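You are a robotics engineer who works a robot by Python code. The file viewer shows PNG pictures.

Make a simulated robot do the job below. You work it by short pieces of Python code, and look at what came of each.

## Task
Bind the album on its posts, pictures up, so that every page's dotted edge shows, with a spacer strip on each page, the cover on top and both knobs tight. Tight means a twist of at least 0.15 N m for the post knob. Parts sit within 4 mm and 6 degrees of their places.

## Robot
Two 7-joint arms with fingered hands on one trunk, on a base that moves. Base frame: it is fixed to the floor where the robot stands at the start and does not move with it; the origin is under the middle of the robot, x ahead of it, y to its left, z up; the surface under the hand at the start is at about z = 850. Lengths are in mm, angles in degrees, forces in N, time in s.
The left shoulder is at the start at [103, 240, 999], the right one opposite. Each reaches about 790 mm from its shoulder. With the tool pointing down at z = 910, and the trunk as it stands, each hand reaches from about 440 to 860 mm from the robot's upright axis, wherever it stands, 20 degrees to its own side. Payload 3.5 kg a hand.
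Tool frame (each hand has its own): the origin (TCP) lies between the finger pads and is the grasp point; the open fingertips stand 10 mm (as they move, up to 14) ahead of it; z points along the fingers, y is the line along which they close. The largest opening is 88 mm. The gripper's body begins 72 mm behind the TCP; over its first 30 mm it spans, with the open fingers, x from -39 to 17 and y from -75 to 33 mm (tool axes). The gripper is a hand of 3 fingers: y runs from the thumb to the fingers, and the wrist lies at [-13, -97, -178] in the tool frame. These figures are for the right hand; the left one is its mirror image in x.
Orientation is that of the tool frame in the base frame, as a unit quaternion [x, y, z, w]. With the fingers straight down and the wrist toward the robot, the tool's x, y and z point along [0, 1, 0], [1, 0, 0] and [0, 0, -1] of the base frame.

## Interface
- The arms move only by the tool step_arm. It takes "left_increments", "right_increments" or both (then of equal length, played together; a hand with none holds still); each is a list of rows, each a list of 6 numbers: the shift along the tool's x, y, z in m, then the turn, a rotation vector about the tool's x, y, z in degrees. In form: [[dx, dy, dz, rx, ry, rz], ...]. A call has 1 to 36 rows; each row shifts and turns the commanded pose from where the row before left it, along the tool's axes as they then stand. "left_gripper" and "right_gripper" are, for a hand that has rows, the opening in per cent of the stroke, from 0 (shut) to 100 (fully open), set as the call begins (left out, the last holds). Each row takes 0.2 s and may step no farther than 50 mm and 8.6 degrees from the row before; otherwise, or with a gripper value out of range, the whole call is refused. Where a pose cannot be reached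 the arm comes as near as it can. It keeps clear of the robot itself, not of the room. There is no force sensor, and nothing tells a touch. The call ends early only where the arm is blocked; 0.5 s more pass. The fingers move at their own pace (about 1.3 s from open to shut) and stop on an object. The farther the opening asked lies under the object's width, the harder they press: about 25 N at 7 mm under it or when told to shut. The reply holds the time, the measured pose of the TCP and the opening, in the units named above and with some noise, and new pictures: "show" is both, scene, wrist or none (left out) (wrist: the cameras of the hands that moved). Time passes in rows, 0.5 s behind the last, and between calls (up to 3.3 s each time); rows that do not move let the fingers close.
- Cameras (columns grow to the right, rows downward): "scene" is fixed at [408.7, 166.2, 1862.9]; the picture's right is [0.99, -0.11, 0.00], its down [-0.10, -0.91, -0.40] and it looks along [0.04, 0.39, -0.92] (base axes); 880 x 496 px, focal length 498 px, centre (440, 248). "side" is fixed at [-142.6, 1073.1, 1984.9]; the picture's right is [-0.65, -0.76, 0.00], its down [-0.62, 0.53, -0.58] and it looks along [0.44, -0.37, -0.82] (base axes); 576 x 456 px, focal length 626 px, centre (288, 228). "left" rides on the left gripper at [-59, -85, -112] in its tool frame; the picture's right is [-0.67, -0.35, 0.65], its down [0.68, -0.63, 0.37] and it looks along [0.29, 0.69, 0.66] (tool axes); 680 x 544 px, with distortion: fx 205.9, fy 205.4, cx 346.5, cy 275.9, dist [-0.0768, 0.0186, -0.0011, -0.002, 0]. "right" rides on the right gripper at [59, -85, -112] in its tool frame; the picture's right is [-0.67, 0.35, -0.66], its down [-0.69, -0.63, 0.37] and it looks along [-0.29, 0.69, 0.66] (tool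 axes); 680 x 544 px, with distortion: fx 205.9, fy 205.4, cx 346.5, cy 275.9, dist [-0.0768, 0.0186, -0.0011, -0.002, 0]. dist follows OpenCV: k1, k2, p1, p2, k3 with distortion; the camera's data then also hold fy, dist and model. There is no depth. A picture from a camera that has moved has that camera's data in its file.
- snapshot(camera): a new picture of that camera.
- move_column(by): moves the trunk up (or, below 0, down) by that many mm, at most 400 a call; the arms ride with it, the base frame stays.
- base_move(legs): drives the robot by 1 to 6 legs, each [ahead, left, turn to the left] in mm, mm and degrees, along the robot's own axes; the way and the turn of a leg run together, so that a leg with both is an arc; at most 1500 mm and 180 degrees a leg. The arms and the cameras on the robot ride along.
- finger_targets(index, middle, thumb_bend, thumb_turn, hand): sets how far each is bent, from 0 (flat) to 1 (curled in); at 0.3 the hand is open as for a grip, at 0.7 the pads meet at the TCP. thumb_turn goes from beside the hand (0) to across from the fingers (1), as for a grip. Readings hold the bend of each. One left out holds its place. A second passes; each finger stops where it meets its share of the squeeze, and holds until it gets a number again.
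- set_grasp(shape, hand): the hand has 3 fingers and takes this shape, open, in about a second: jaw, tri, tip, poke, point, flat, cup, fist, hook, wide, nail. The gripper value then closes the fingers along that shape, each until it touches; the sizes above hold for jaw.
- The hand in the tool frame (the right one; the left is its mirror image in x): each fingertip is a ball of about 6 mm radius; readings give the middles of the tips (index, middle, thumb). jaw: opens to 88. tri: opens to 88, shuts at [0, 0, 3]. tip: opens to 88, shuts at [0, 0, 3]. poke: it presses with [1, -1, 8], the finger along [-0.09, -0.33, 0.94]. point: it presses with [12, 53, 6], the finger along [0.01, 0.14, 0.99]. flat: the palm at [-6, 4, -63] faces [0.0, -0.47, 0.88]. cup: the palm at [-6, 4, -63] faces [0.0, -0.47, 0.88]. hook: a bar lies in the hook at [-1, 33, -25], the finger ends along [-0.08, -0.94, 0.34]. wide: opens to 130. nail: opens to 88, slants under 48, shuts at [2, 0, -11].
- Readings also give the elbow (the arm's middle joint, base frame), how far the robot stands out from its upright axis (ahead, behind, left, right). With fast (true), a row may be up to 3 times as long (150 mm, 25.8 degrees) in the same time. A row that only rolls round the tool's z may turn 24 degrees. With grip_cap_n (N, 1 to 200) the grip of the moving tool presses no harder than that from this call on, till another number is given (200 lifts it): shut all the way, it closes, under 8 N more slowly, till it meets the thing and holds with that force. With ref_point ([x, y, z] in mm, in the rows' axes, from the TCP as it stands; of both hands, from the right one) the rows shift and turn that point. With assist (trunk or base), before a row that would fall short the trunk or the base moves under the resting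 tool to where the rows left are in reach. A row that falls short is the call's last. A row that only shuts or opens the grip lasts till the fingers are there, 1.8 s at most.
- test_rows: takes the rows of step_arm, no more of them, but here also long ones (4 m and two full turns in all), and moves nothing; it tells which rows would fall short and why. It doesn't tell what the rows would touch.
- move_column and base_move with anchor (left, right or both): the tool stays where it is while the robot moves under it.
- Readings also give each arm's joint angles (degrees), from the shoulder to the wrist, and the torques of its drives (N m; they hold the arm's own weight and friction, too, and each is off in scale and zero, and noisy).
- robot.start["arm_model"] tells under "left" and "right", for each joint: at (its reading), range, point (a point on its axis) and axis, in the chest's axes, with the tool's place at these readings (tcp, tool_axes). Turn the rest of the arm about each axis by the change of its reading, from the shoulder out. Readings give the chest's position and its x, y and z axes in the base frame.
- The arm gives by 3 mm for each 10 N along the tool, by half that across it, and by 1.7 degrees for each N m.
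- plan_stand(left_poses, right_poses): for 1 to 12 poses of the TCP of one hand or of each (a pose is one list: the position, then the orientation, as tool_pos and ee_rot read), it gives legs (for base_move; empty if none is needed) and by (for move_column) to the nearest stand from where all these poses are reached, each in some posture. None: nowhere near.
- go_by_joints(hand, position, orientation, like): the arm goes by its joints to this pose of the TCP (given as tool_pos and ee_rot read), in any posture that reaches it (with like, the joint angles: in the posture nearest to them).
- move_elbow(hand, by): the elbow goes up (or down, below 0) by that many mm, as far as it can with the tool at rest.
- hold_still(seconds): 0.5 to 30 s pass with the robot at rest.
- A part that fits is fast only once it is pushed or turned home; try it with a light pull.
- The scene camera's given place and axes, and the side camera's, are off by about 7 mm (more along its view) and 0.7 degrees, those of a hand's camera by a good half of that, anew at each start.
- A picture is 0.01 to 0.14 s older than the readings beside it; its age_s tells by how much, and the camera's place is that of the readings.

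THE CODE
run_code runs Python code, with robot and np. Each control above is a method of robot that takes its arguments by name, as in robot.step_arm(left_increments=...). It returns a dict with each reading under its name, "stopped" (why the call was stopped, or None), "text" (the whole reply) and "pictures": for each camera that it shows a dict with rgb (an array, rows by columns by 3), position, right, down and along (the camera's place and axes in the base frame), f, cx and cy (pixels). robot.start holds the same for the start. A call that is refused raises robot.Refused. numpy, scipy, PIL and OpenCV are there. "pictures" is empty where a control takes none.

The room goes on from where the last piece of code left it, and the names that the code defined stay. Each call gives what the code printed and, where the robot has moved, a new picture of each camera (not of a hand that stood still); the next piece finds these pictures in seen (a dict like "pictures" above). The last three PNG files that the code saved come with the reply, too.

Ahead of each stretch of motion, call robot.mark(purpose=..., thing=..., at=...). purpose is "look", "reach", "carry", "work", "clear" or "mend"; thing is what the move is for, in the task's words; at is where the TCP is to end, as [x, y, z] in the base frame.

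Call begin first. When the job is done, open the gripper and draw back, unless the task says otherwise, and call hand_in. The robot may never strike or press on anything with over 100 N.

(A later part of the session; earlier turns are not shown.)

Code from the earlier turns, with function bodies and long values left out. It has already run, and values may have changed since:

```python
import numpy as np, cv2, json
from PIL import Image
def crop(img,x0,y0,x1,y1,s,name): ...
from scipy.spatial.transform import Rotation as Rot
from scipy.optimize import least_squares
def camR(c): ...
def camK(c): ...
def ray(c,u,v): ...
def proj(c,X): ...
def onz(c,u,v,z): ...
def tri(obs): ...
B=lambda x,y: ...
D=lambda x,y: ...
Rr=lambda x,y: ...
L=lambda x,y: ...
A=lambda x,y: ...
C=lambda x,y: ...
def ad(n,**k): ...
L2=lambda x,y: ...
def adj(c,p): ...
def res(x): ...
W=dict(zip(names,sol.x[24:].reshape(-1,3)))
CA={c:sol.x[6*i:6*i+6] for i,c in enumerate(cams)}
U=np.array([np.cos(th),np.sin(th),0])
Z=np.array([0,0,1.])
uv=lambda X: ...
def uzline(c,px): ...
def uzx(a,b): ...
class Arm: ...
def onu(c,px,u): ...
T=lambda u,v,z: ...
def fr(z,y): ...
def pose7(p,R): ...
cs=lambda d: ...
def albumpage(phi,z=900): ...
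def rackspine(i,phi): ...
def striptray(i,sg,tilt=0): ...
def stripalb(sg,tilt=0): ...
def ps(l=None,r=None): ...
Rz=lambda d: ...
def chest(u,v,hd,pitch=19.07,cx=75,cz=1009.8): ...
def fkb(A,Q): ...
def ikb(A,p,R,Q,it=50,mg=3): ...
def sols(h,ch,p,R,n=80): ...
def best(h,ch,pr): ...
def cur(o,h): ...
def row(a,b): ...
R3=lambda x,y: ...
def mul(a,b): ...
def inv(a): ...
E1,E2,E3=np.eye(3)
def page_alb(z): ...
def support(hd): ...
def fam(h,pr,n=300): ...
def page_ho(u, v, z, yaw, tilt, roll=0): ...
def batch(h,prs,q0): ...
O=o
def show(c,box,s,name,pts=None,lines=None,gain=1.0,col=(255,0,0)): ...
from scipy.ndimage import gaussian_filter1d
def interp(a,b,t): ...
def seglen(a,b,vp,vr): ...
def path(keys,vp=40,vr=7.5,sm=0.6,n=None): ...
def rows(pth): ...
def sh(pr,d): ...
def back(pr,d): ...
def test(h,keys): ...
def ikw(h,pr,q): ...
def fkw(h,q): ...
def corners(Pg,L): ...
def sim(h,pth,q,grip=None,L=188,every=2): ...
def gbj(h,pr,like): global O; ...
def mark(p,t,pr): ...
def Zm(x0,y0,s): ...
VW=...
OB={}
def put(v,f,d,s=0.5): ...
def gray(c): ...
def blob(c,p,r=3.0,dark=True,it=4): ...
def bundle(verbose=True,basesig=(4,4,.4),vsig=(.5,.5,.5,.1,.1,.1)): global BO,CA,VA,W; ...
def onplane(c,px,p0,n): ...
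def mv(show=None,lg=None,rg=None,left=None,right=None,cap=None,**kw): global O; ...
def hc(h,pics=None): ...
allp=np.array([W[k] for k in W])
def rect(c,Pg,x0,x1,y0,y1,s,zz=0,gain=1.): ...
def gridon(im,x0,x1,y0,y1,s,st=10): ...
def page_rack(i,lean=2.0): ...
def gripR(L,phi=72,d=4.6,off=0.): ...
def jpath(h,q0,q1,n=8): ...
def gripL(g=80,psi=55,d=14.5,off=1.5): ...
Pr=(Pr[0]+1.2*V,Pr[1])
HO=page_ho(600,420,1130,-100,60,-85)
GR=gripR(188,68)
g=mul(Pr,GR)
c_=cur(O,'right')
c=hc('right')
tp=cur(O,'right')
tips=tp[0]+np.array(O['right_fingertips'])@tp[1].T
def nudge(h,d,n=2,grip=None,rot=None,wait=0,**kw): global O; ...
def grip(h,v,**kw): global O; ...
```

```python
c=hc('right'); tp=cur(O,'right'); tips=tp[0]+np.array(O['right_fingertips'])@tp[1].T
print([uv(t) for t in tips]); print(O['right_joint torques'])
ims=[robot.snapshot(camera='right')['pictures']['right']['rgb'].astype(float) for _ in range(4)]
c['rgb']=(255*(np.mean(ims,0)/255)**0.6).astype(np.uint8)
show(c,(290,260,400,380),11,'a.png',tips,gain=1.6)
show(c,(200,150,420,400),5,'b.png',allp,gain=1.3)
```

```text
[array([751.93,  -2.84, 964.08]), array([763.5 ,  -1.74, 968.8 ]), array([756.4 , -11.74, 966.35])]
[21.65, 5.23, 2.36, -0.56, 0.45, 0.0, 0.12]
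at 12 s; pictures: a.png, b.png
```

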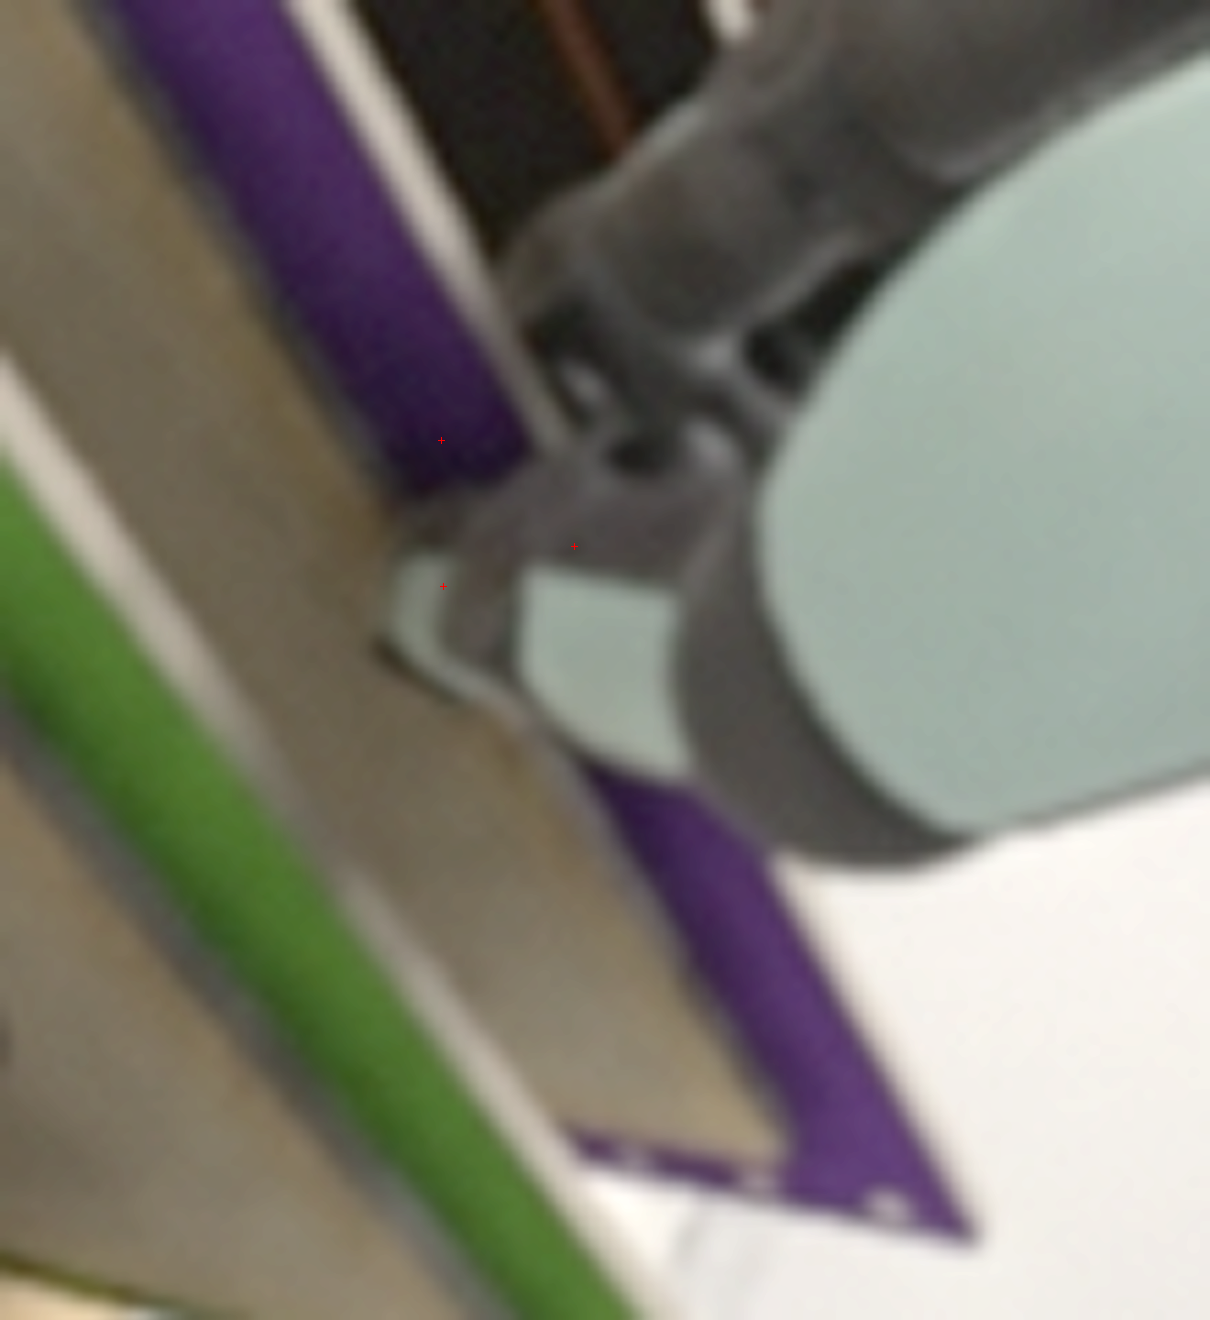

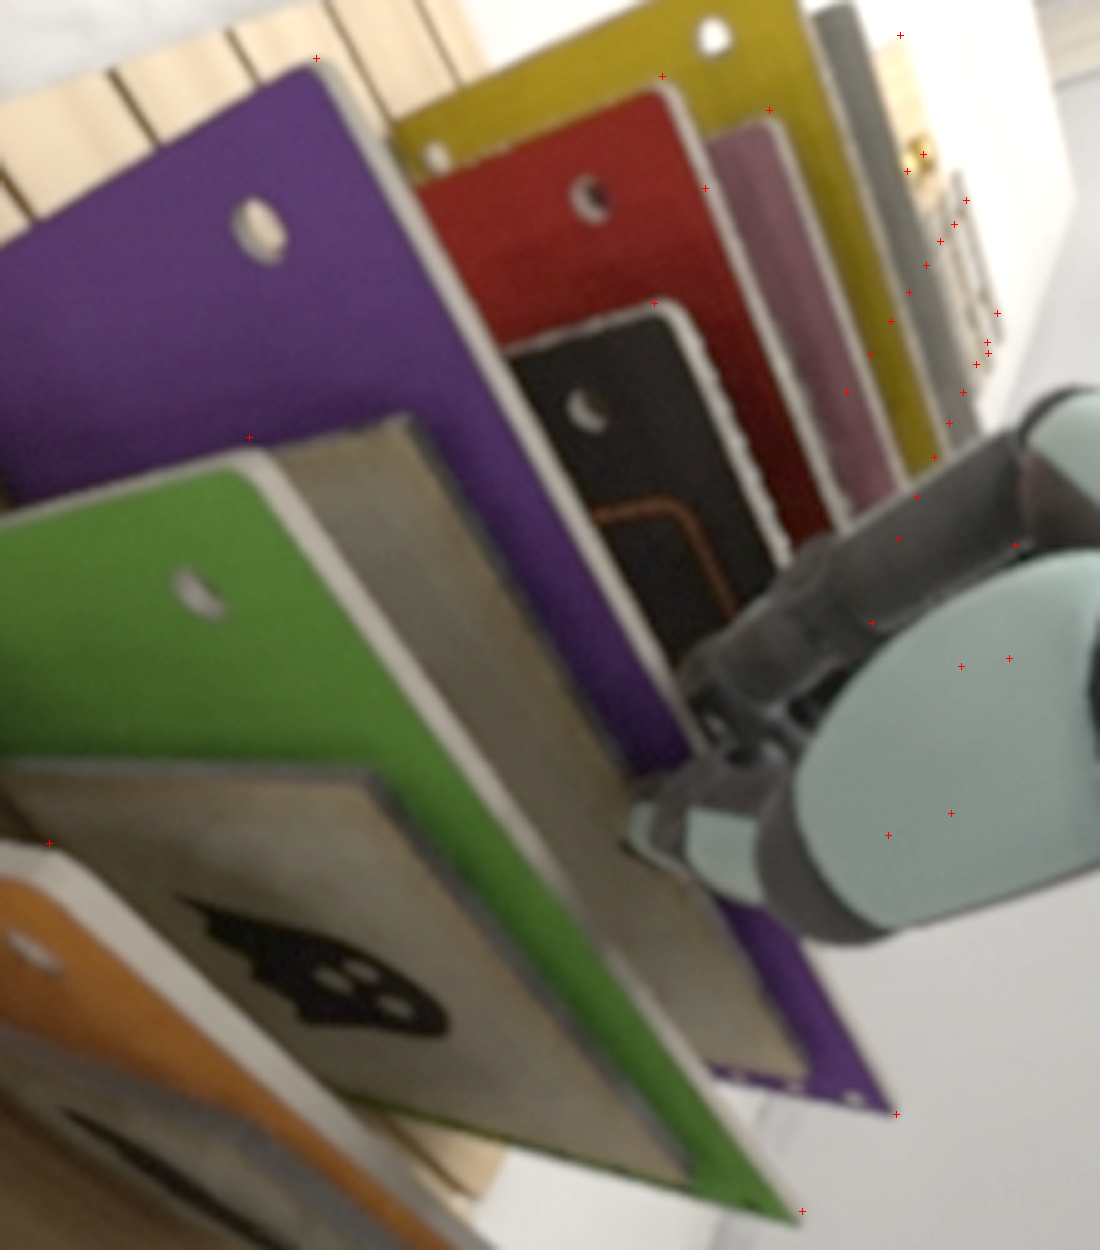

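```python
g=cur(O,'right'); pic_g=dict(seen['right'])
mark('carry','longest page',mul(HO,GR))
mv(right=[sh(g,22*Z)],vp=8)
print(O['right_fingertips'])
```

```text
t=13.3 right rows 4 err [ 0.1  -0.27  0.  ] [0. 0. 0.] open 0.0 q [121.1, 46.7, -85.1, 41.9, -66.7, 94.7, 55.7]
[[4.3, 3.8, 3.0], [-9.4, 3.2, 2.9], [0.3, -6.3, 2.0]]
at 13 s; pictures: scene, right, side
```

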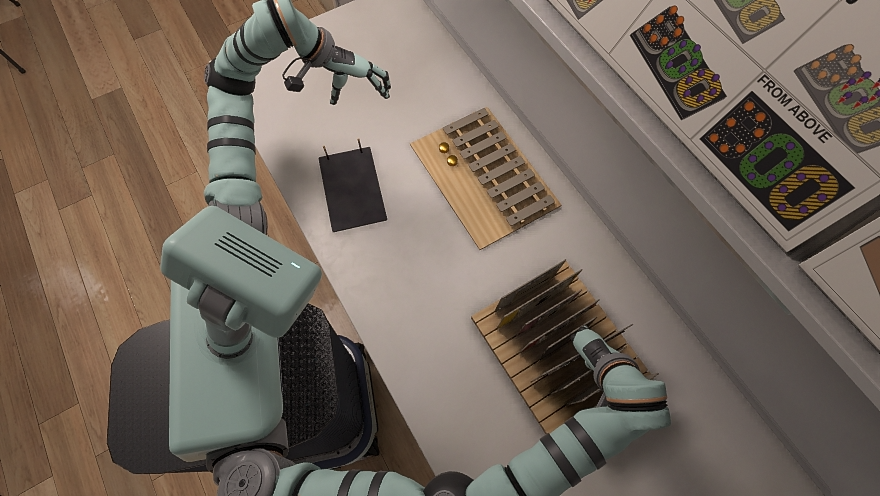

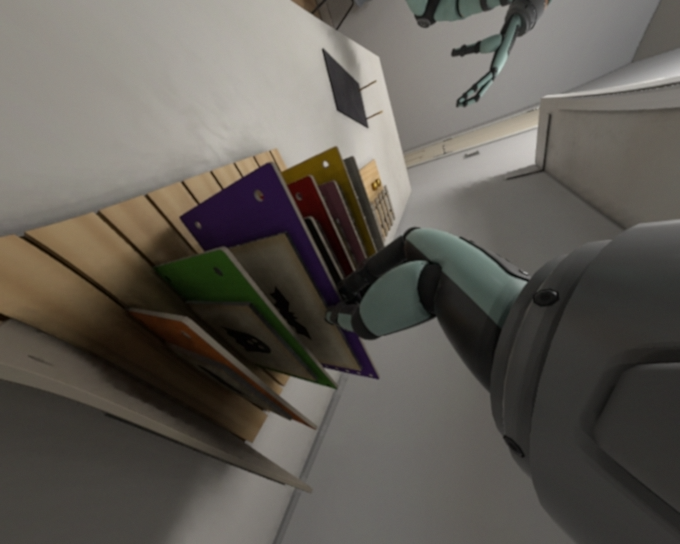

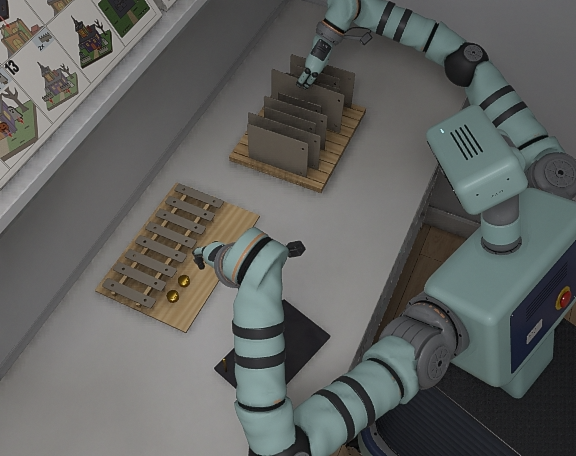

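```python
up=sh(g,142*Z-75*U)
mv(right=[sh(g,90*Z-25*U),up],vp=25)
from scipy.ndimage import map_coordinates
TH=3.0; HR=3.4
def avgpic(cam,n=4):
    ps_=[robot.snapshot(camera=cam)['pictures'][cam] for _ in range(n)]
    c=dict(ps_[-1]); c['rgb']=np.mean([p['rgb'].astype(np.float32) for p in ps_],0); return c
def lin(c): return np.asarray(c['rgb'],np.float32)
def plate_model(L,Wd=120,x0=0,holes=((12,40),(12,-40)),st=4,hr=None,nh=20):
    hr=hr or HR; pts=[];nr=[];tag=[]
    for x in np.arange(x0+5,x0+L-4.9,st): pts+=[(x,Wd/2),(x,-Wd/2)];nr+=[(0,1),(0,-1)];tag+=[0,1]
    for y in np.arange(-Wd/2+5,Wd/2-4.9,st): pts+=[(x0,y),(x0+L,y)];nr+=[(-1,0),(1,0)];tag+=[2,3]
    for j,(hx,hy) in enumerate(holes):
        for a in np.linspace(0,2*np.pi,nh,endpoint=False): pts.append((hx+hr*np.cos(a),hy+hr*np.sin(a)));nr.append((-np.cos(a),-np.sin(a)));tag.append(4+j)
    return np.c_[np.array(pts),np.zeros(len(pts))],np.c_[np.array(nr),np.zeros(len(pts))],np.array(tag)
def edges(c,X,N,rng_,thr=3.0,Tg=None):
    """X on the face's rim, N pointing away from the face: returns rim pixel, normal, strength"""
    if Tg is None: raise
    p=proj(c,X); t=proj(c,X+0.3*Tg)-p; t/=np.linalg.norm(t,axis=1)[:,None]; n=np.c_[-t[:,1],t[:,0]]
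    n*=np.sign(((proj(c,X+0.3*N)-p)*n).sum(1))[:,None]
    s=np.arange(-rng_-1,rng_+1.01,0.125); I=lin(c)
    Q=p[:,None]+s[None,:,None]*n[:,None]
    pr=sum(cv2.remap(I,(Q[...,0]+k*t[:,None,0]).astype(np.float32),(Q[...,1]+k*t[:,None,1]).astype(np.float32),cv2.INTER_CUBIC) for k in (-.5,0,.5))/3
    gr=np.linalg.norm(gaussian_filter1d(pr,3,axis=1,order=1,mode='nearest'),axis=2)*8
    off=np.full(len(p),np.nan);st=np.zeros(len(p))
    for i in range(len(p)):
        g_=gr[i]; k=np.where((g_[1:-1]>g_[:-2])&(g_[1:-1]>=g_[2:])&(np.abs(s[1:-1])<=rng_))[0]+1
        if len(k)==0:continue
        k=k[g_[k]>max(thr,0.35*g_[k].max())]
        if len(k)==0:continue
        k=k[0]; d=(g_[k-1]-g_[k+1])/(2*(g_[k-1]-2*g_[k]+g_[k+1])); off[i]=s[k]+d*0.125; st[i]=g_[k]
    ok=np.isfinite(off)&(p[:,0]>4)&(p[:,0]<I.shape[1]-5)&(p[:,1]>4)&(p[:,1]<I.shape[0]-5)
    return p+np.nan_to_num(off)[:,None]*n,n,st,ok
def perturb(Pg,x,ctr): 
    R=Rot.from_rotvec(np.radians(x[3:6])).as_matrix(); return Pg[0]+Pg[1]@(ctr-R@ctr+x[:3]),Pg[1]@R
def handmask(h,o):
    """segments (world) with radii of the thumb and wrist that hide things"""
    tp=cur(o,h); sx=1 if h=='right' else -1; tt=np.array(o[h+'_fingertips'][2]); y0=tt[1]
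    ch_=[(tt,8),(np.array([0,-26+(y0+13)*.6,-22]),12),(np.array([0,-24+(y0+13)*.3,-50]),19),(np.array([0,-10,-80]),22),(np.array([-12*sx,-50,-120]),38)]
    out=[]
    for (a,ra),(b,rb) in zip(ch_[:-1],ch_[1:]):
        for t in np.linspace(0,1,6): out.append((tp[0]+tp[1]@(a+(b-a)*t),ra+(rb-ra)*t))
    return out
def hidden(c,X,sph):
    o=np.array(c['position']); d=X-o; L_=np.linalg.norm(d,axis=1); d=d/L_[:,None]; h=np.zeros(len(X),bool)
    for p,r in sph:
        t=d@(p-o); h|=(t>0)&(t<L_+r)&(np.linalg.norm(o+d*t[:,None]-p,axis=1)<r)
    return h
def fitplate(views,Pg,model,rngs=(6,4,2.5,1.5,1.5),prior=(6,6,6,6,6,6),wt=(1,1,1,1,1,1),free=False,thr=3.0,verbose=True):
    """views: list of (camera, hiding spheres); Pg: pose of the face"""
    M,Nn,tag=model; ctr=M.mean(0); Tg=np.cross(E3,Nn); x=np.zeros(11 if free else 8); wt=np.array(wt,float)
    def pts(x):
        # x[6]: bias of outer rim, x[7]: of hole rim (mm); free: length, width, hole offset
        Mm=M+Nn*np.where(tag<4,x[6],x[7])[:,None]
        if free: Mm=Mm+Nn*((tag==3)*x[8]+(tag<2)*x[9]+(tag==2)*x[10])[:,None]
        Q=perturb(Pg,x,ctr); return Q[0]+Mm@Q[1].T,Q
    for r_ in rngs:
        X,Q=pts(x); ms=[]
        for c,sph in views:
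            e,n,st,ok=edges(c,X,Nn@Q[1].T,r_,thr,Tg@Q[1].T); ok&=~hidden(c,X,sph)&(wt[tag]>0)
            if r_>3: ok&=tag<4
            ms.append((c,e,n,ok))
        def rs(x):
            X,_=pts(x); return np.concatenate([(((proj(c,X)-e)*n).sum(1)*wt[tag])[ok]/0.3 for c,e,n,ok in ms]+[x[:6]/prior,x[6:8]/.3]+([x[8:]/2] if free else []))
        so=least_squares(rs,x,loss='cauchy',f_scale=1.5 if r_<3 else 4); x=so.x
    X,Q=pts(x)
    if verbose:
        for c,e,n,ok in ms:
            r=((proj(c,X)-e)*n).sum(1); print('  fit',' '.join(f'{t}:{(ok&(tag==t)).sum()}/{np.median(r[ok&(tag==t)]):+.2f}/{np.median(np.abs(r[ok&(tag==t)])):.2f}' for t in np.unique(tag) if (ok&(tag==t)).any()),'extra',x[6:])
    return Q,ms,X
def drawfit(m,X,name,gam=0.7,size=1300,extra=None,box=None):
    c,e,n,ok=m; p=proj(c,X); b=box or (p[:,0].min()-12,p[:,1].min()-12,p[:,0].max()+12,p[:,1].max()+12)
    b=[int(max(b[0],0)),int(max(b[1],0)),int(min(b[2],c['rgb'].shape[1])),int(min(b[3],c['rgb'].shape[0]))]
    s=size/max(b[2]-b[0],b[3]-b[1]); c2=dict(c); c2['rgb']=255*(np.clip(lin(c),0,255)/255)**gam
    im=show(c2,b,s,None,extra)
    for q,col in ((p,(0,255,0)),(e[ok],(255,0,0))):
        for a in (q-b[:2]+.5)*s-.5: cv2.circle(im,(int(round(a[0])),int(round(a[1]))),1,col,-1)
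    Image.fromarray(im).save(name)
def face(Pg,d=TH/2): return Pg[0]+d*Pg[1][:,2],Pg[1]
def desc(G): return f'pos {G[0].round(1)} z_tool {G[1][:,2].round(3)} y_tool {G[1][:,1].round(3)}'
c=adj(avgpic('right'),CA['right']); tp=cur(O,'right')
Q,ms,X=fitplate([(c,handmask('right',O))],face(mul(tp,inv(gripR(188,68,6.2)))),plate_model(188),rngs=(10,7,4,2.5,1.5,1.5),free=True)
print(desc(mul(inv(Q),tp))); drawfit(ms[0],X,'a.png')
```

```text
t=15.4 right rows 7 err [-1.69  0.45 -1.6 ] [0. 0. 0.] open 0.0 q [133.4, 59.2, -84.5, 55.7, -68.7, 103.0, 64.0]
  fit 0:27/-0.02/0.13 1:44/+0.08/0.14 2:28/+0.01/0.06 3:27/+0.00/0.18 4:20/-0.01/0.27 5:18/-0.20/0.38 extra [-0.06  0.99 -7.06 -1.8  -0.35]
pos [99.8 50.1 -1.9] z_tool [ 0.41 -0.91  0.01] y_tool [ 0.07  0.02 -1.  ]
at 15 s; pictures: scene, right, side, a.png
```

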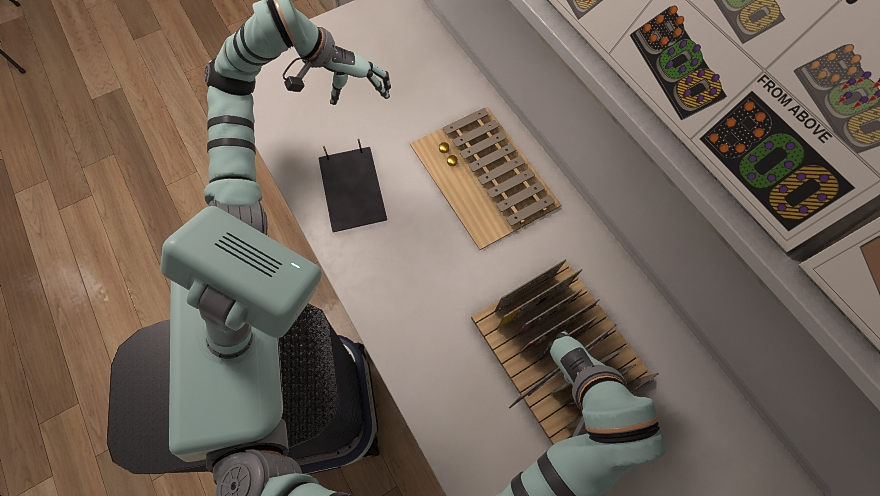

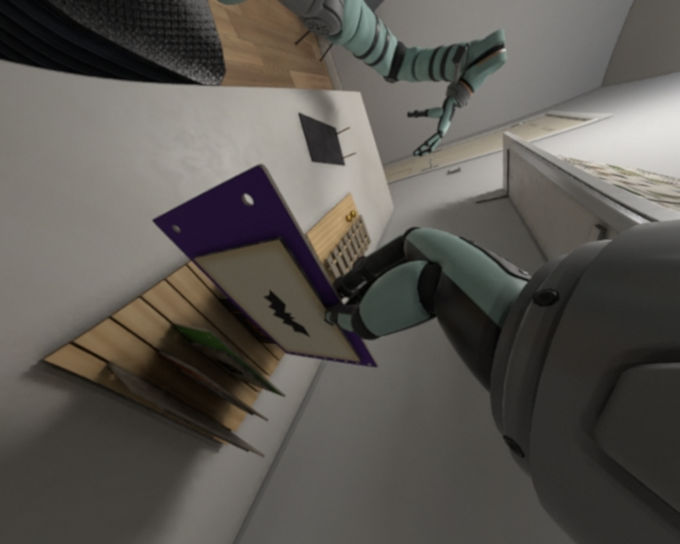

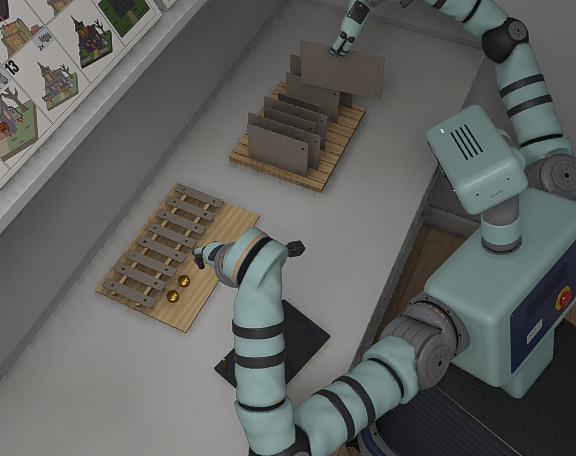

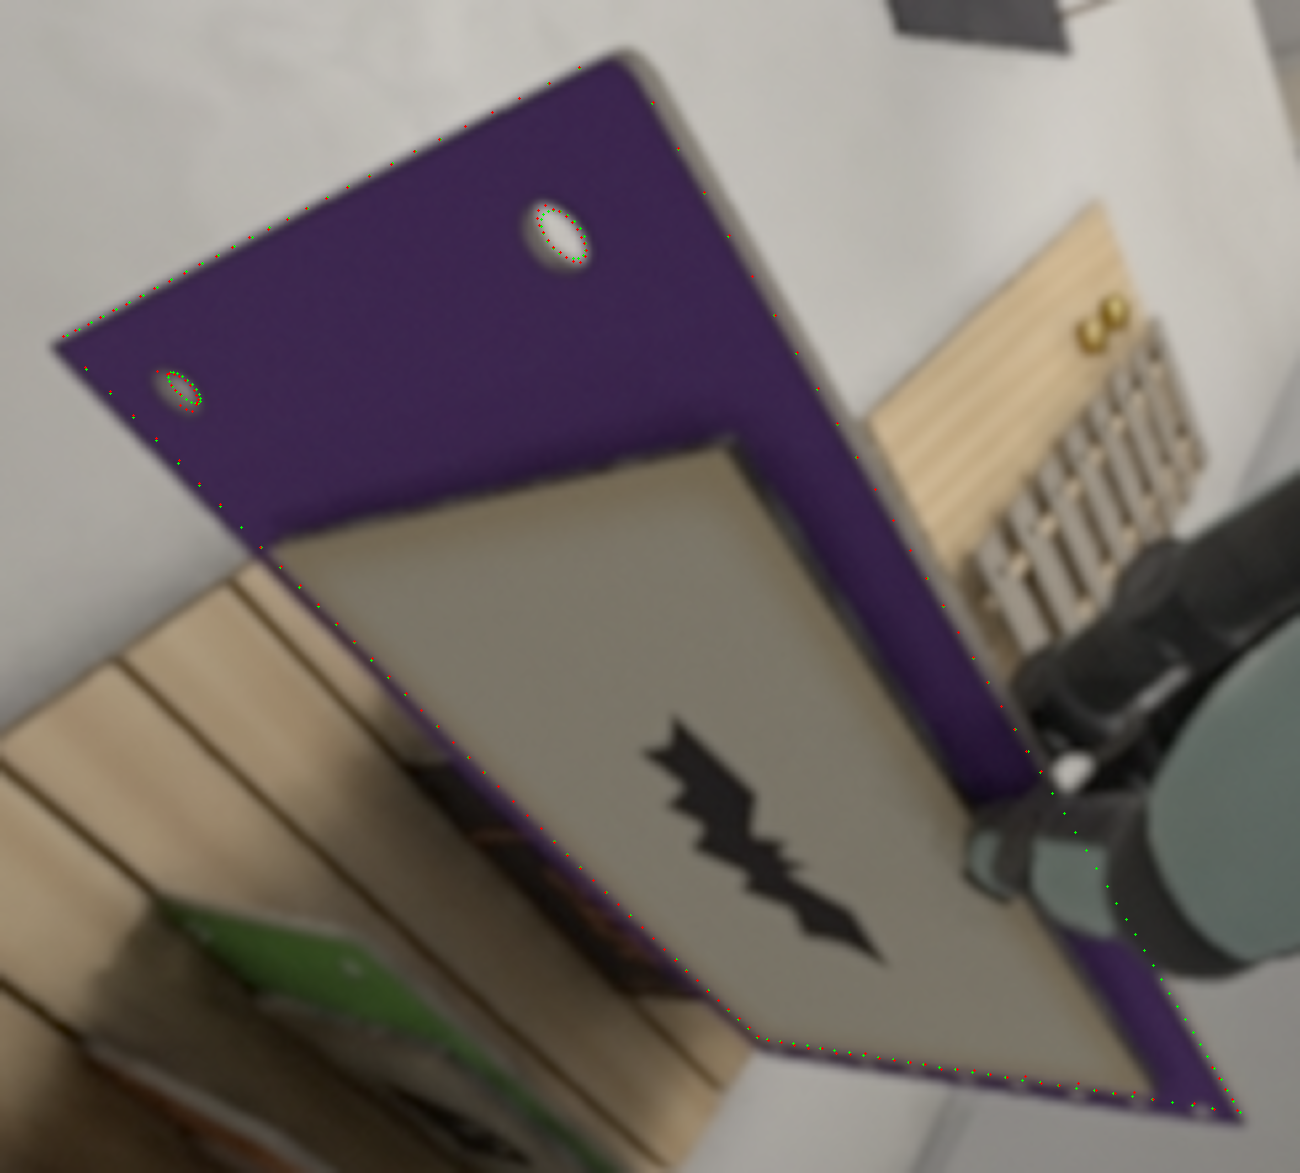

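```python
def edges(c,X,N,rng_,thr=3.0,Tg=None,col=None):
    p=proj(c,X); t=proj(c,X+0.3*Tg)-p; t/=np.linalg.norm(t,axis=1)[:,None]; n=np.c_[-t[:,1],t[:,0]]
    n*=np.sign(((proj(c,X+0.3*N)-p)*n).sum(1))[:,None]
    s=np.arange(-rng_-2,rng_+2.01,0.125); I=lin(c)
    Q=p[:,None]+s[None,:,None]*n[:,None]
    pr=sum(cv2.remap(I,(Q[...,0]+k*t[:,None,0]).astype(np.float32),(Q[...,1]+k*t[:,None,1]).astype(np.float32),cv2.INTER_CUBIC) for k in (-.5,0,.5))/3
    gr=np.linalg.norm(gaussian_filter1d(pr,2.5,axis=1,order=1,mode='nearest'),axis=2)*8
    col=np.broadcast_to(col,(len(p),3))[:,None,:]
    kk=np.clip((pr*col).sum(2)/(col*col).sum(2),0.7,1.2); Dd=np.linalg.norm(pr-kk[...,None]*col,axis=2)
    off=np.full(len(p),np.nan);st=np.zeros(len(p))
    for i in range(len(p)):
        g_=gr[i]; k=np.where((g_[1:-1]>g_[:-2])&(g_[1:-1]>=g_[2:])&(np.abs(s[1:-1])<=rng_)&(g_[1:-1]>thr))[0]+1
        if len(k)==0:continue
        di=np.minimum(Dd[i,k-12],Dd[i,k-8]);do=np.maximum(Dd[i,k+12],Dd[i,k+8]); sc_=(do-di)/(di+8)
        if sc_.max()<0.8: continue
        k=k[np.argmax(sc_*np.sqrt(g_[k]))]; d=(g_[k-1]-g_[k+1])/(2*(g_[k-1]-2*g_[k]+g_[k+1])); off[i]=s[k]+d*0.125; st[i]=g_[k]
    ok=np.isfinite(off)&(p[:,0]>4)&(p[:,0]<I.shape[1]-5)&(p[:,1]>4)&(p[:,1]<I.shape[0]-5)
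    return p+np.nan_to_num(off)[:,None]*n,n,st,ok
def sample(c,X):
    p=proj(c,X).astype(np.float32); return cv2.remap(lin(c),p[None,:,0],p[None,:,1],cv2.INTER_LINEAR)[0]
BK=dict(x0=36.,x1=12.,y=47.,h=3.)
def page_model(L,block=True):
    M,Nn,tag=plate_model(L); ci=np.zeros(len(M),int)
    if block:
        m2=plate_model(L-BK['x0']-BK['x1'],2*BK['y'],BK['x0'],holes=()); m2[0][:,2]=BK['h']
        M=np.r_[M,m2[0]];Nn=np.r_[Nn,m2[1]];tag=np.r_[tag,m2[2]+6];ci=np.r_[ci,np.ones(len(m2[0]),int)]
    cp=[np.array([[x,y,0.] for x in (16,21,26) for y in range(-30,31,6)]),np.array([[x,y,BK['h']] for x in np.linspace(44,L-20,8) for y in (-38,-32,32,38)])]
    return M,Nn,tag,ci,cp
def fitplate(views,Pg,model,rngs=(7,4,2.5,1.5,1.5),prior=(6,6,6,6,6,6),wt=None,free=(),thr=3.0,verbose=True,extra=None):
    M,Nn,tag,ci,cp=model; ctr=M.mean(0); Tg=np.cross(E3,Nn); x=np.zeros(8+len(free)); w=np.ones(10)
    for k_,v_ in (wt or {}).items(): w[k_]=v_
    def pts(x):
        Mm=M+Nn*np.where((tag==4)|(tag==5),x[7],x[6])[:,None]
        for j,f in enumerate(free): Mm=Mm+(np.outer(tag>=6,E3) if f=='h' else Nn*np.isin(tag,f)[:,None])*x[8+j]
        Q=perturb(Pg,x,ctr); return Q[0]+Mm@Q[1].T,Q
    for r_ in rngs:
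        X,Q=pts(x); ms=[]
        for c,sph in views:
            cols=[]
            for q in cp:
                Xq=Q[0]+q@Q[1].T; vis=~hidden(c,Xq,sph); cols.append(np.median(sample(c,Xq[vis] if vis.any() else Xq),0))
            e,n,st,ok=edges(c,X,Nn@Q[1].T,r_,thr,Tg@Q[1].T,np.array(cols)[ci]); ok&=~hidden(c,X,sph)&(w[tag]>0)
            if r_>4.5: ok&=(tag!=4)&(tag!=5)
            ms.append((c,e,n,ok))
        def rs(x):
            X,Q=pts(x); return np.concatenate([(((proj(c,X)-e)*n).sum(1)*w[tag])[ok]/0.3 for c,e,n,ok in ms]+[x[:6]/prior,x[6:8]/.2,x[8:]/2]+([extra(Q)] if extra else []))
        so=least_squares(rs,x,loss='cauchy',f_scale=1.5 if r_<3 else 4); x=so.x
    X,Q=pts(x)
    if verbose:
        for c,e,n,ok in ms:
            r=((proj(c,X)-e)*n).sum(1); print('  fit',' '.join(f'{t}:{(ok&(tag==t)).sum()}/{np.median(r[ok&(tag==t)]):+.2f}/{np.median(np.abs(r[ok&(tag==t)])):.2f}' for t in np.unique(tag) if (ok&(tag==t)).any()),'extra',x[6:])
    return Q,ms,X
Q,ms,X=fitplate([(c,handmask('right',O))],Q,page_model(188),free=([3],[0,1],[2],[6,7],[8],[9],'h'),rngs=(5,3,2.5,1.5,1.5))
print(desc(mul(inv(Q),tp))); drawfit(ms[0],X,'a.png')
```

```text
fit 0:24/+0.01/0.06 1:32/-0.01/0.12 2:28/+0.01/0.05 3:28/-0.01/0.13 4:16/+0.12/0.16 5:19/-0.03/0.30 6:18/-0.05/0.12 7:33/-0.02/0.06 8:22/-0.03/0.15 9:22/+0.00/0.16 extra [-0.01  0.02 -0.2  -0.24 -0.17  0.47  0.52 -3.33  0.13]
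pos [99.6 52.2 -1.5] z_tool [ 0.41 -0.91  0.  ] y_tool [ 0.06  0.03 -1.  ]
at 15 s; pictures: a.png
```

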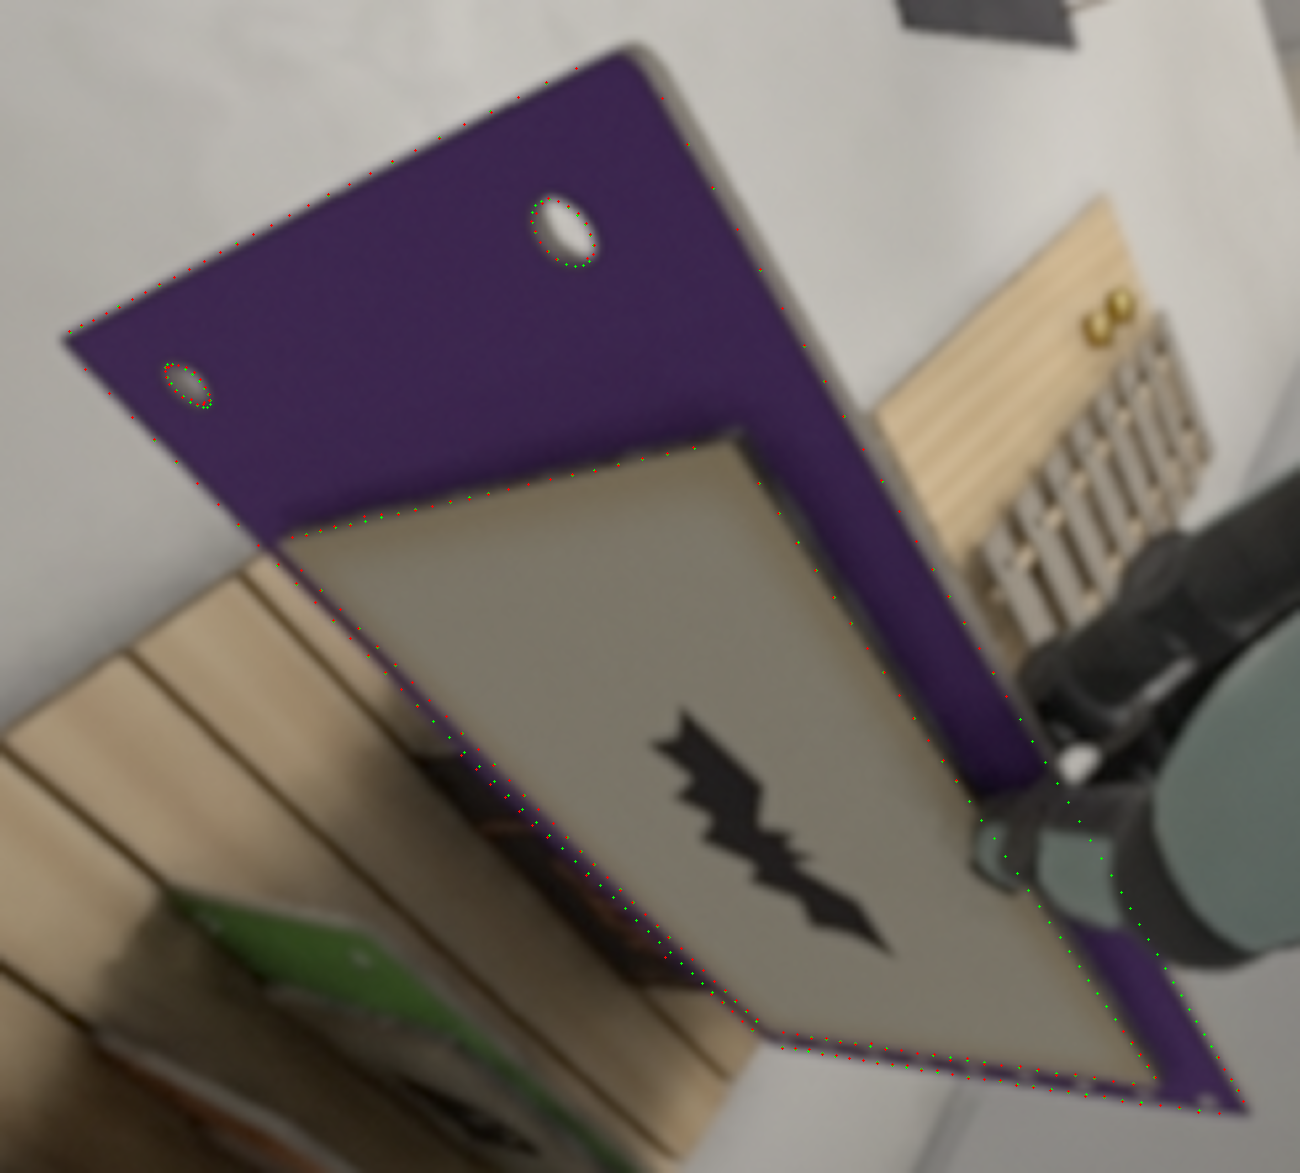

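```python
BK=dict(x0=35.5,x1=15.3,y=47.5,h=3.1)
def mid(Q): return Q[0]-TH/2*Q[1][:,2],Q[1]
GRm=mul(inv(mid(Q)),tp)
HO=page_ho(600,420,1130,-100,60,-85)
def waitL(HO,g=80,psi=55):
    p=back(mul(HO,gripL(g,psi)),35); return p[0]-60*HO[1][:,1],p[1]
wl=waitL(HO); q,e=ikw('left',wl,[7,106,55,112,-68,125,-130]); print(q,e,uv(wl[0]))
mark('reach','longest page',mul(HO,gripL()))
print(gbj('left',wl,q)['text'])
```

```text
[   2.82  103.08   54.34   95.31  -98.21  154.24 -164.49] 0.026344339313915485 [ 567.26  548.26 1100.26]
t: 21.0
left_tool_pos: [282.7, 736.6, 1100.1]
left_ee_rot: [0.358, 0.75, -0.553, -0.051]
left_opening: 87.8
left_shape: jaw
left_bend: [0.3, 0.3, 0.3, 0.97]
left_fingertips: [[-5.0, 48.8, 1.9], [8.1, 49.6, 3.3], [-0.6, -49.5, 1.0]]
left_joint angles: [-0.9, 103.1, 58.1, 96.1, -96.9, 153.1, -163.0]
left_joint torques: [3.86, 10.06, 5.02, -0.79, 0.27, 0.1, -0.02]
left_elbow: [79.4, 905.7, 1077.5]
right_tool_pos: [618.4, 283.1, 1110.0]
right_ee_rot: [-0.212, 0.958, 0.041, 0.188]
right_opening: 0.7
right_shape: jaw
right_bend: [0.71, 0.71, 0.69, 1.0]
right_fingertips: [[6.1, 3.1, 3.3], [-7.9, 4.3, 2.9], [1.2, -5.9, 0.9]]
right_joint angles: [134.3, 59.1, -87.0, 55.7, -66.5, 102.1, 63.5]
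right_joint torques: [18.9, 2.49, 2.34, -0.52, 0.48, -0.07, 0.08]
right_elbow: [369.1, 50.1, 1169.8]
trunk travel left (down, up): [-100.0, 355.0]
robot x, y, heading: [-23.6, 370.7, 5.0]
stands out: [662.0, 241.0, 592.0, 419.0]
chest position: [48.2, 376.7, 1008.6]
chest axes: [[0.9411, 0.0819, -0.328], [-0.087, 0.9962, -0.0009], [0.3266, 0.0294, 0.9447]]
at 21 s; pictures: scene, left, side
```

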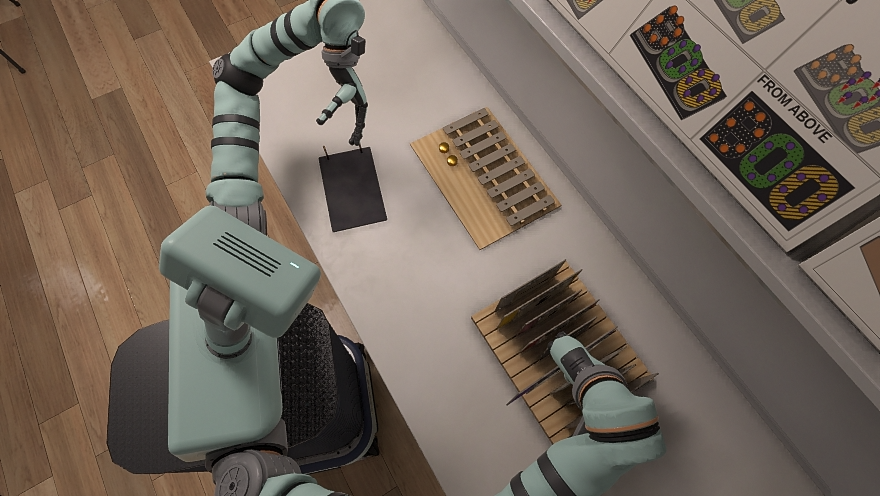

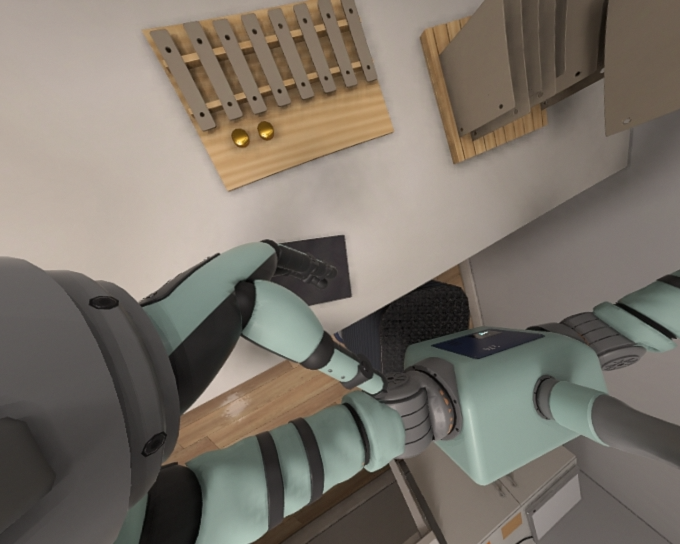

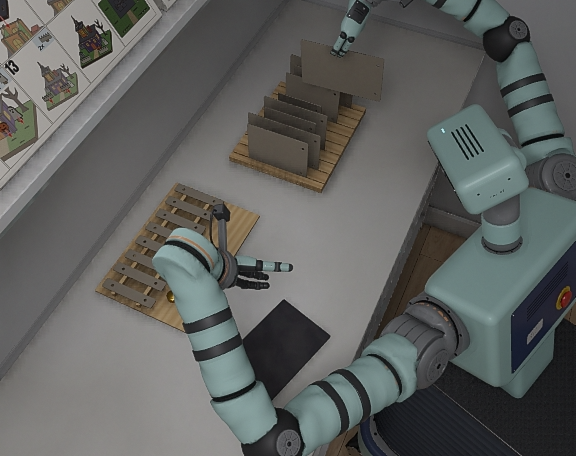

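```python
def inhand(h,L,G0,pic=None,block=True,**kw):
    c=adj(pic or avgpic(h,3),CA[h]); tp=cur(O,h)
    Q,ms,X=fitplate([(c,handmask(h,O))],face(mul(tp,inv(G0))),page_model(L,block),**kw)
    G=mul(inv(mid(Q)),tp); print(h,desc(G)); return G,ms,X
print(desc(GRm)); G2,ms,X=inhand('right',188,GRm)
pl=avgpic('left',3); VW['left2']=('left',pl,1); c=adj(pl,CA['left'])
for i in range(1,9):
    for e in 'nf':
        k=f's{i}{e}'; p0=proj(c,W[k])[0]
        if p0[1]<8: continue
        p=blob(c,p0,4.0)
        print(k,(p-p0).round(1),end=' ')
        if np.linalg.norm(p-p0)<4: OB[('left2',k)]=(tuple(p),0.3)
show(c,(130,0,420,310),4,'a.png',allp)
```

```text
pos [99.6 52.2  0. ] z_tool [ 0.41 -0.91  0.  ] y_tool [ 0.06  0.03 -1.  ]
  fit 0:27/+0.07/0.10 1:41/-0.01/0.21 2:28/+0.05/0.09 3:28/+0.01/0.18 4:17/+0.07/0.13 5:19/+0.11/0.32 6:19/-0.12/0.12 7:32/-0.02/0.11 8:22/-0.05/0.08 9:22/-0.06/0.17 extra [-0.09 -0.01]
right pos [100.3  52.7   0.5] z_tool [ 0.42 -0.91 -0.01] y_tool [ 0.02  0.02 -1.  ]
s1n [0.5 2.2] s1f [0.9 2.6] s2n [0.3 2.1] s2f [0.8 2.6] s3n [0.3 2. ] s3f [0.6 2.7] s4n [0.3 2. ] s4f [0.3 2.2] s5n [0.  1.6] s5f [0.1 2. ] s6n [0.2 1.7] s6f [0.2 1.6] s7n [-0.   1.4] s7f [-0.1  1.7] s8n [-0.   1.4] s8f [-0.2  1.1]
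at 21 s; pictures: a.png
```

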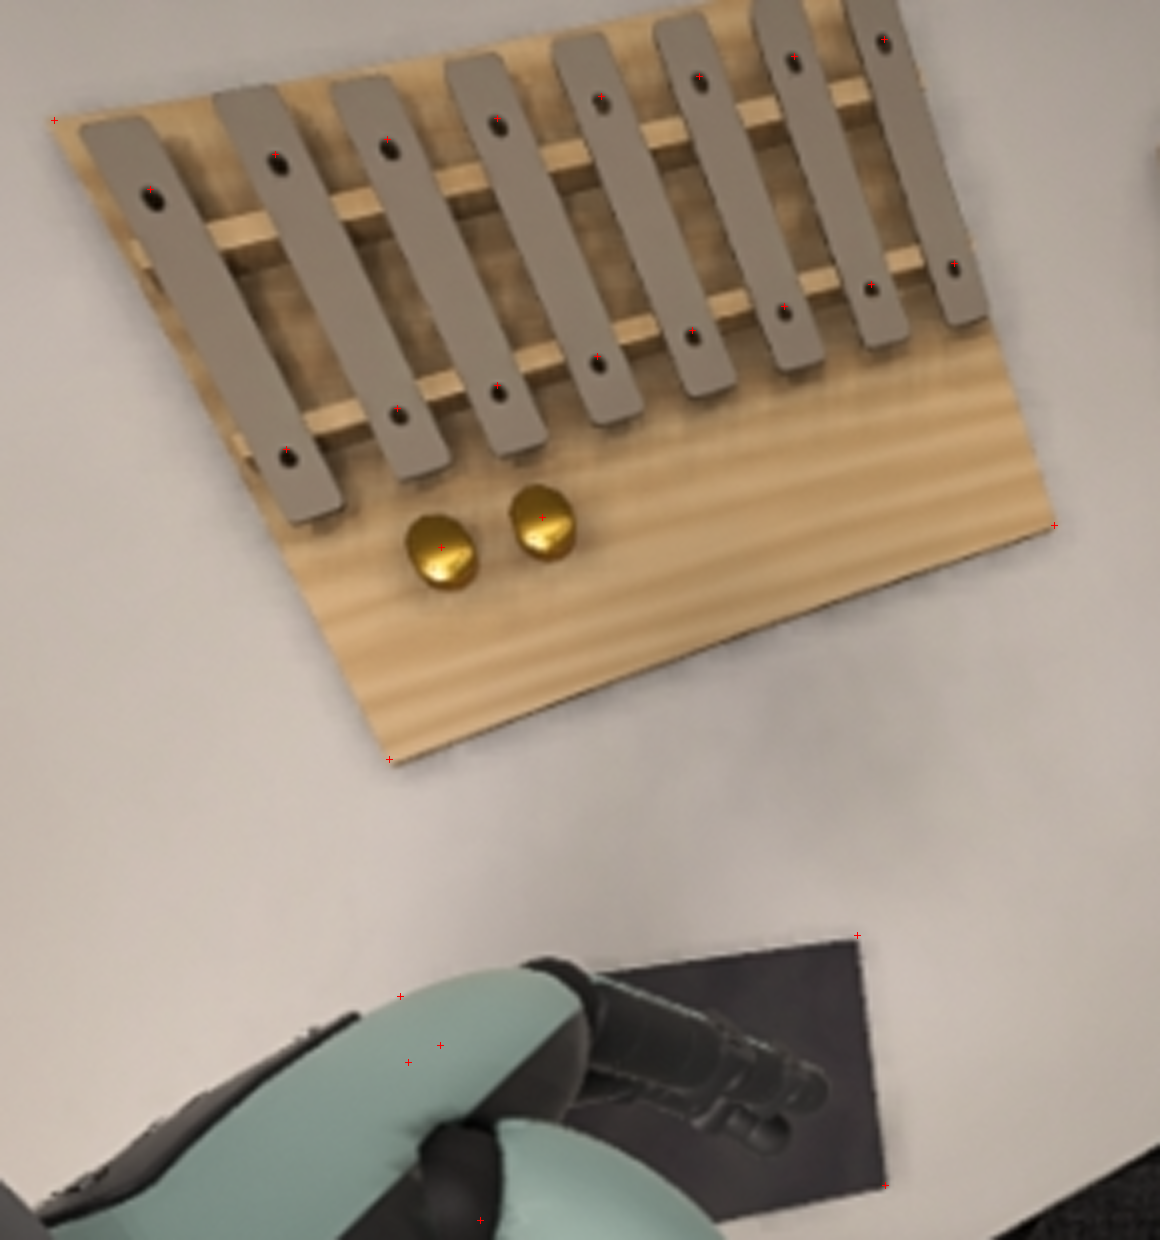

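```python
put('left2',Zm(130,0,4),{'tray a':(391,765),'tray b':(1056,528),'tray d':(50,124),'back FR':(858,939),'back NR':(887,1189),'knob1':(442,552),'knob2':(543,522)},0.5)
f3=Zm(130,135,5)
put('right3',f3,{'p6n':(679,209),'p6f':(1046,1157),'p7n':(581,578),'p7f':(952,1243),'p4n':(989,206),'p5n':(948,429),'p3n':(1080,234),'p2n':(1113,56),'p8n':(385,936)},0.7)
bundle(); allp=np.array([W[k] for k in W])
for k in ('post1 base','post1 top','post2 top','s1n','s8n','p2n','p9n'):print(k,uv(W[k]))
ch=(np.array(O['chest position']),np.array(O['chest axes']).T)
def turnkeys(GR,L,q2,HO,zmin=1000):
    q3,e=ikw('right',mul(HO,GR),[122,40,-55,108,-88,75,-55.]); ks=jpath('right',q2,q3,8); out=[]
    for k in ks:
        z=corners(mul(k,inv(GR)),L)[:,2].min(); out.append(sh(k,max(0,zmin-z)*Z))
    return out+[mul(HO,GR)]
GRm=G2; ks=turnkeys(GRm,188,np.array(O['right_joint angles']),HO)
test('right',ks)
for k in ks: Pg=mul(k,inv(GRm)); print(uv(k[0]).round(),uv(Pg[1][:,2]).round(2),np.array([uv(x) for x in corners(Pg,188)]).min(0).round())
```

```text
scene [ 0.28 -0.18  0.53 -0.53  0.01  0.12] +- [2.52 2.53 1.77 0.13 0.13 0.1 ]
side [ 4.12 -0.97  6.26  0.37 -0.25  0.07] +- [2.89 3.3  2.55 0.13 0.13 0.1 ]
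left [ 4.72 -1.96 -0.26  0.02  0.37  0.14] +- [0.51 0.48 0.77 0.11 0.11 0.1 ]
right [ 2.77  4.17  1.95 -0.25 -0.16 -0.07] +- [0.49 0.57 0.85 0.11 0.11 0.09]
base [-0.46  1.25  0.02] tips [array([-0.43,  0.73,  1.04, -0.02, -1.42, -0.91]), array([ 0.56,  2.91, -0.84, -0.55,  0.36, -0.76])]
scene0 46 rms px 0.34 worst p4n 1.4 
side0 48 rms px 0.29 worst p8f 1.3 
left0 36 rms px 0.38 worst p1f 1.3 [-0.18  0.29 -0.25 -0.03 -0.06 -0.  ]
right0 16 rms px 0.28 worst p4n 0.8 [ 0.21  0.01  0.32 -0.05  0.08  0.04]
left1 31 rms px 0.13 worst tray b 0.5 [ 0.32  0.08  0.07 -0.02  0.11 -0.04]
right1 21 rms px 0.17 worst tray b 0.7 [ 0.06 -0.14 -0.64  0.06 -0.06  0.02]
right2 25 rms px 0.37 worst p2n 0.9 [-0.09  0.22 -0.24 -0.04 -0.01 -0.06]
right3 9 rms px 0.26 worst p7f 0.7 [-0.12 -0.36  0.35  0.06 -0.02 -0.  ]
left2 23 rms px 0.11 worst knob1 0.3 [ 0.06 -0.55 -0.04  0.07 -0.02  0.04]
post1 base [553.41 674.43 854.94]
post1 top [553.42 674.37 908.53]
post2 top [629.6  650.52 908.53]
s1n [844.54 590.01 871.75]
s8n [838.63 310.99 871.73]
p2n [663.97 121.   976.16]
p9n [ 668.72 -102.06  976.06]
every row is in reach
[ 688.   42. 1123.] [ 0.33 -0.92  0.19] [ 594.   -9. 1000.]
[ 692.   93. 1125.] [ 0.56 -0.73  0.39] [ 618.   11. 1000.]
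[ 687.  148. 1115.] [ 0.67 -0.46  0.58] [ 646.   57. 1000.]
[ 672.  204. 1093.] [ 0.63 -0.17  0.76] [ 662.  106. 1000.]
[ 645.  258. 1078.] [0.45 0.08 0.89] [ 601.  165. 1015.]
[ 607.  306. 1079.] [0.16 0.22 0.96] [ 537.  233. 1046.]
[ 560.  345. 1081.] [-0.18  0.22  0.96] [ 479.  301. 1044.]
[ 508.  374. 1083.] [-0.49  0.09  0.87] [ 432.  360. 1034.]
at 21 s; pictures: scene, side
```

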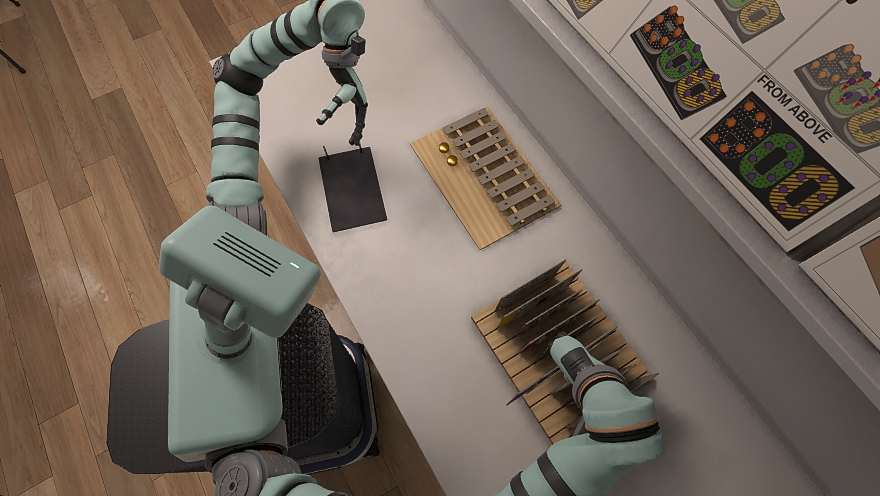

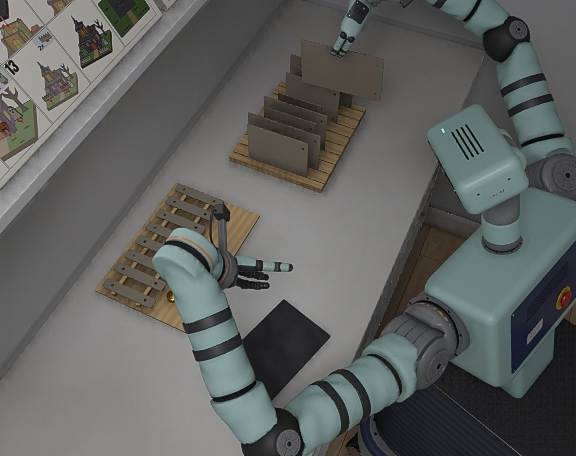

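```python
mark('carry','longest page',mul(HO,GRm))
mv(right=[sh(k,8*Z) for k in ks[:3]],vp=35,vr=7)
G3,ms,X=inhand('right',188,GRm,rngs=(10,7,4,2.5,1.5,1.5)); drawfit(ms[0],X,'a.png'); print(O['right_fingertips'])
```

```text
t=23.9 right rows 12 err [ 1.24 -0.51  1.16] [-0.2   0.15 -0.  ] open 0.8 q [135.9, 49.9, -78.2, 67.7, -71.5, 98.1, 12.4]
  fit 0:29/+0.13/0.16 1:45/+0.09/0.17 2:28/+0.04/0.12 3:27/-0.07/0.17 4:17/+0.01/0.20 5:17/+0.02/0.10 6:8/-0.05/0.41 7:32/+0.01/0.12 8:22/-0.20/0.20 9:22/-0.11/0.17 extra [-0.28  0.  ]
right pos [101.3  53.9  -0.4] z_tool [ 0.42 -0.91  0.  ] y_tool [-0.01 -0.01 -1.  ]
[[6.1, 3.1, 3.3], [-7.9, 4.3, 2.9], [2.5, -6.9, 1.3]]
at 24 s; pictures: scene, right, side, a.png
```

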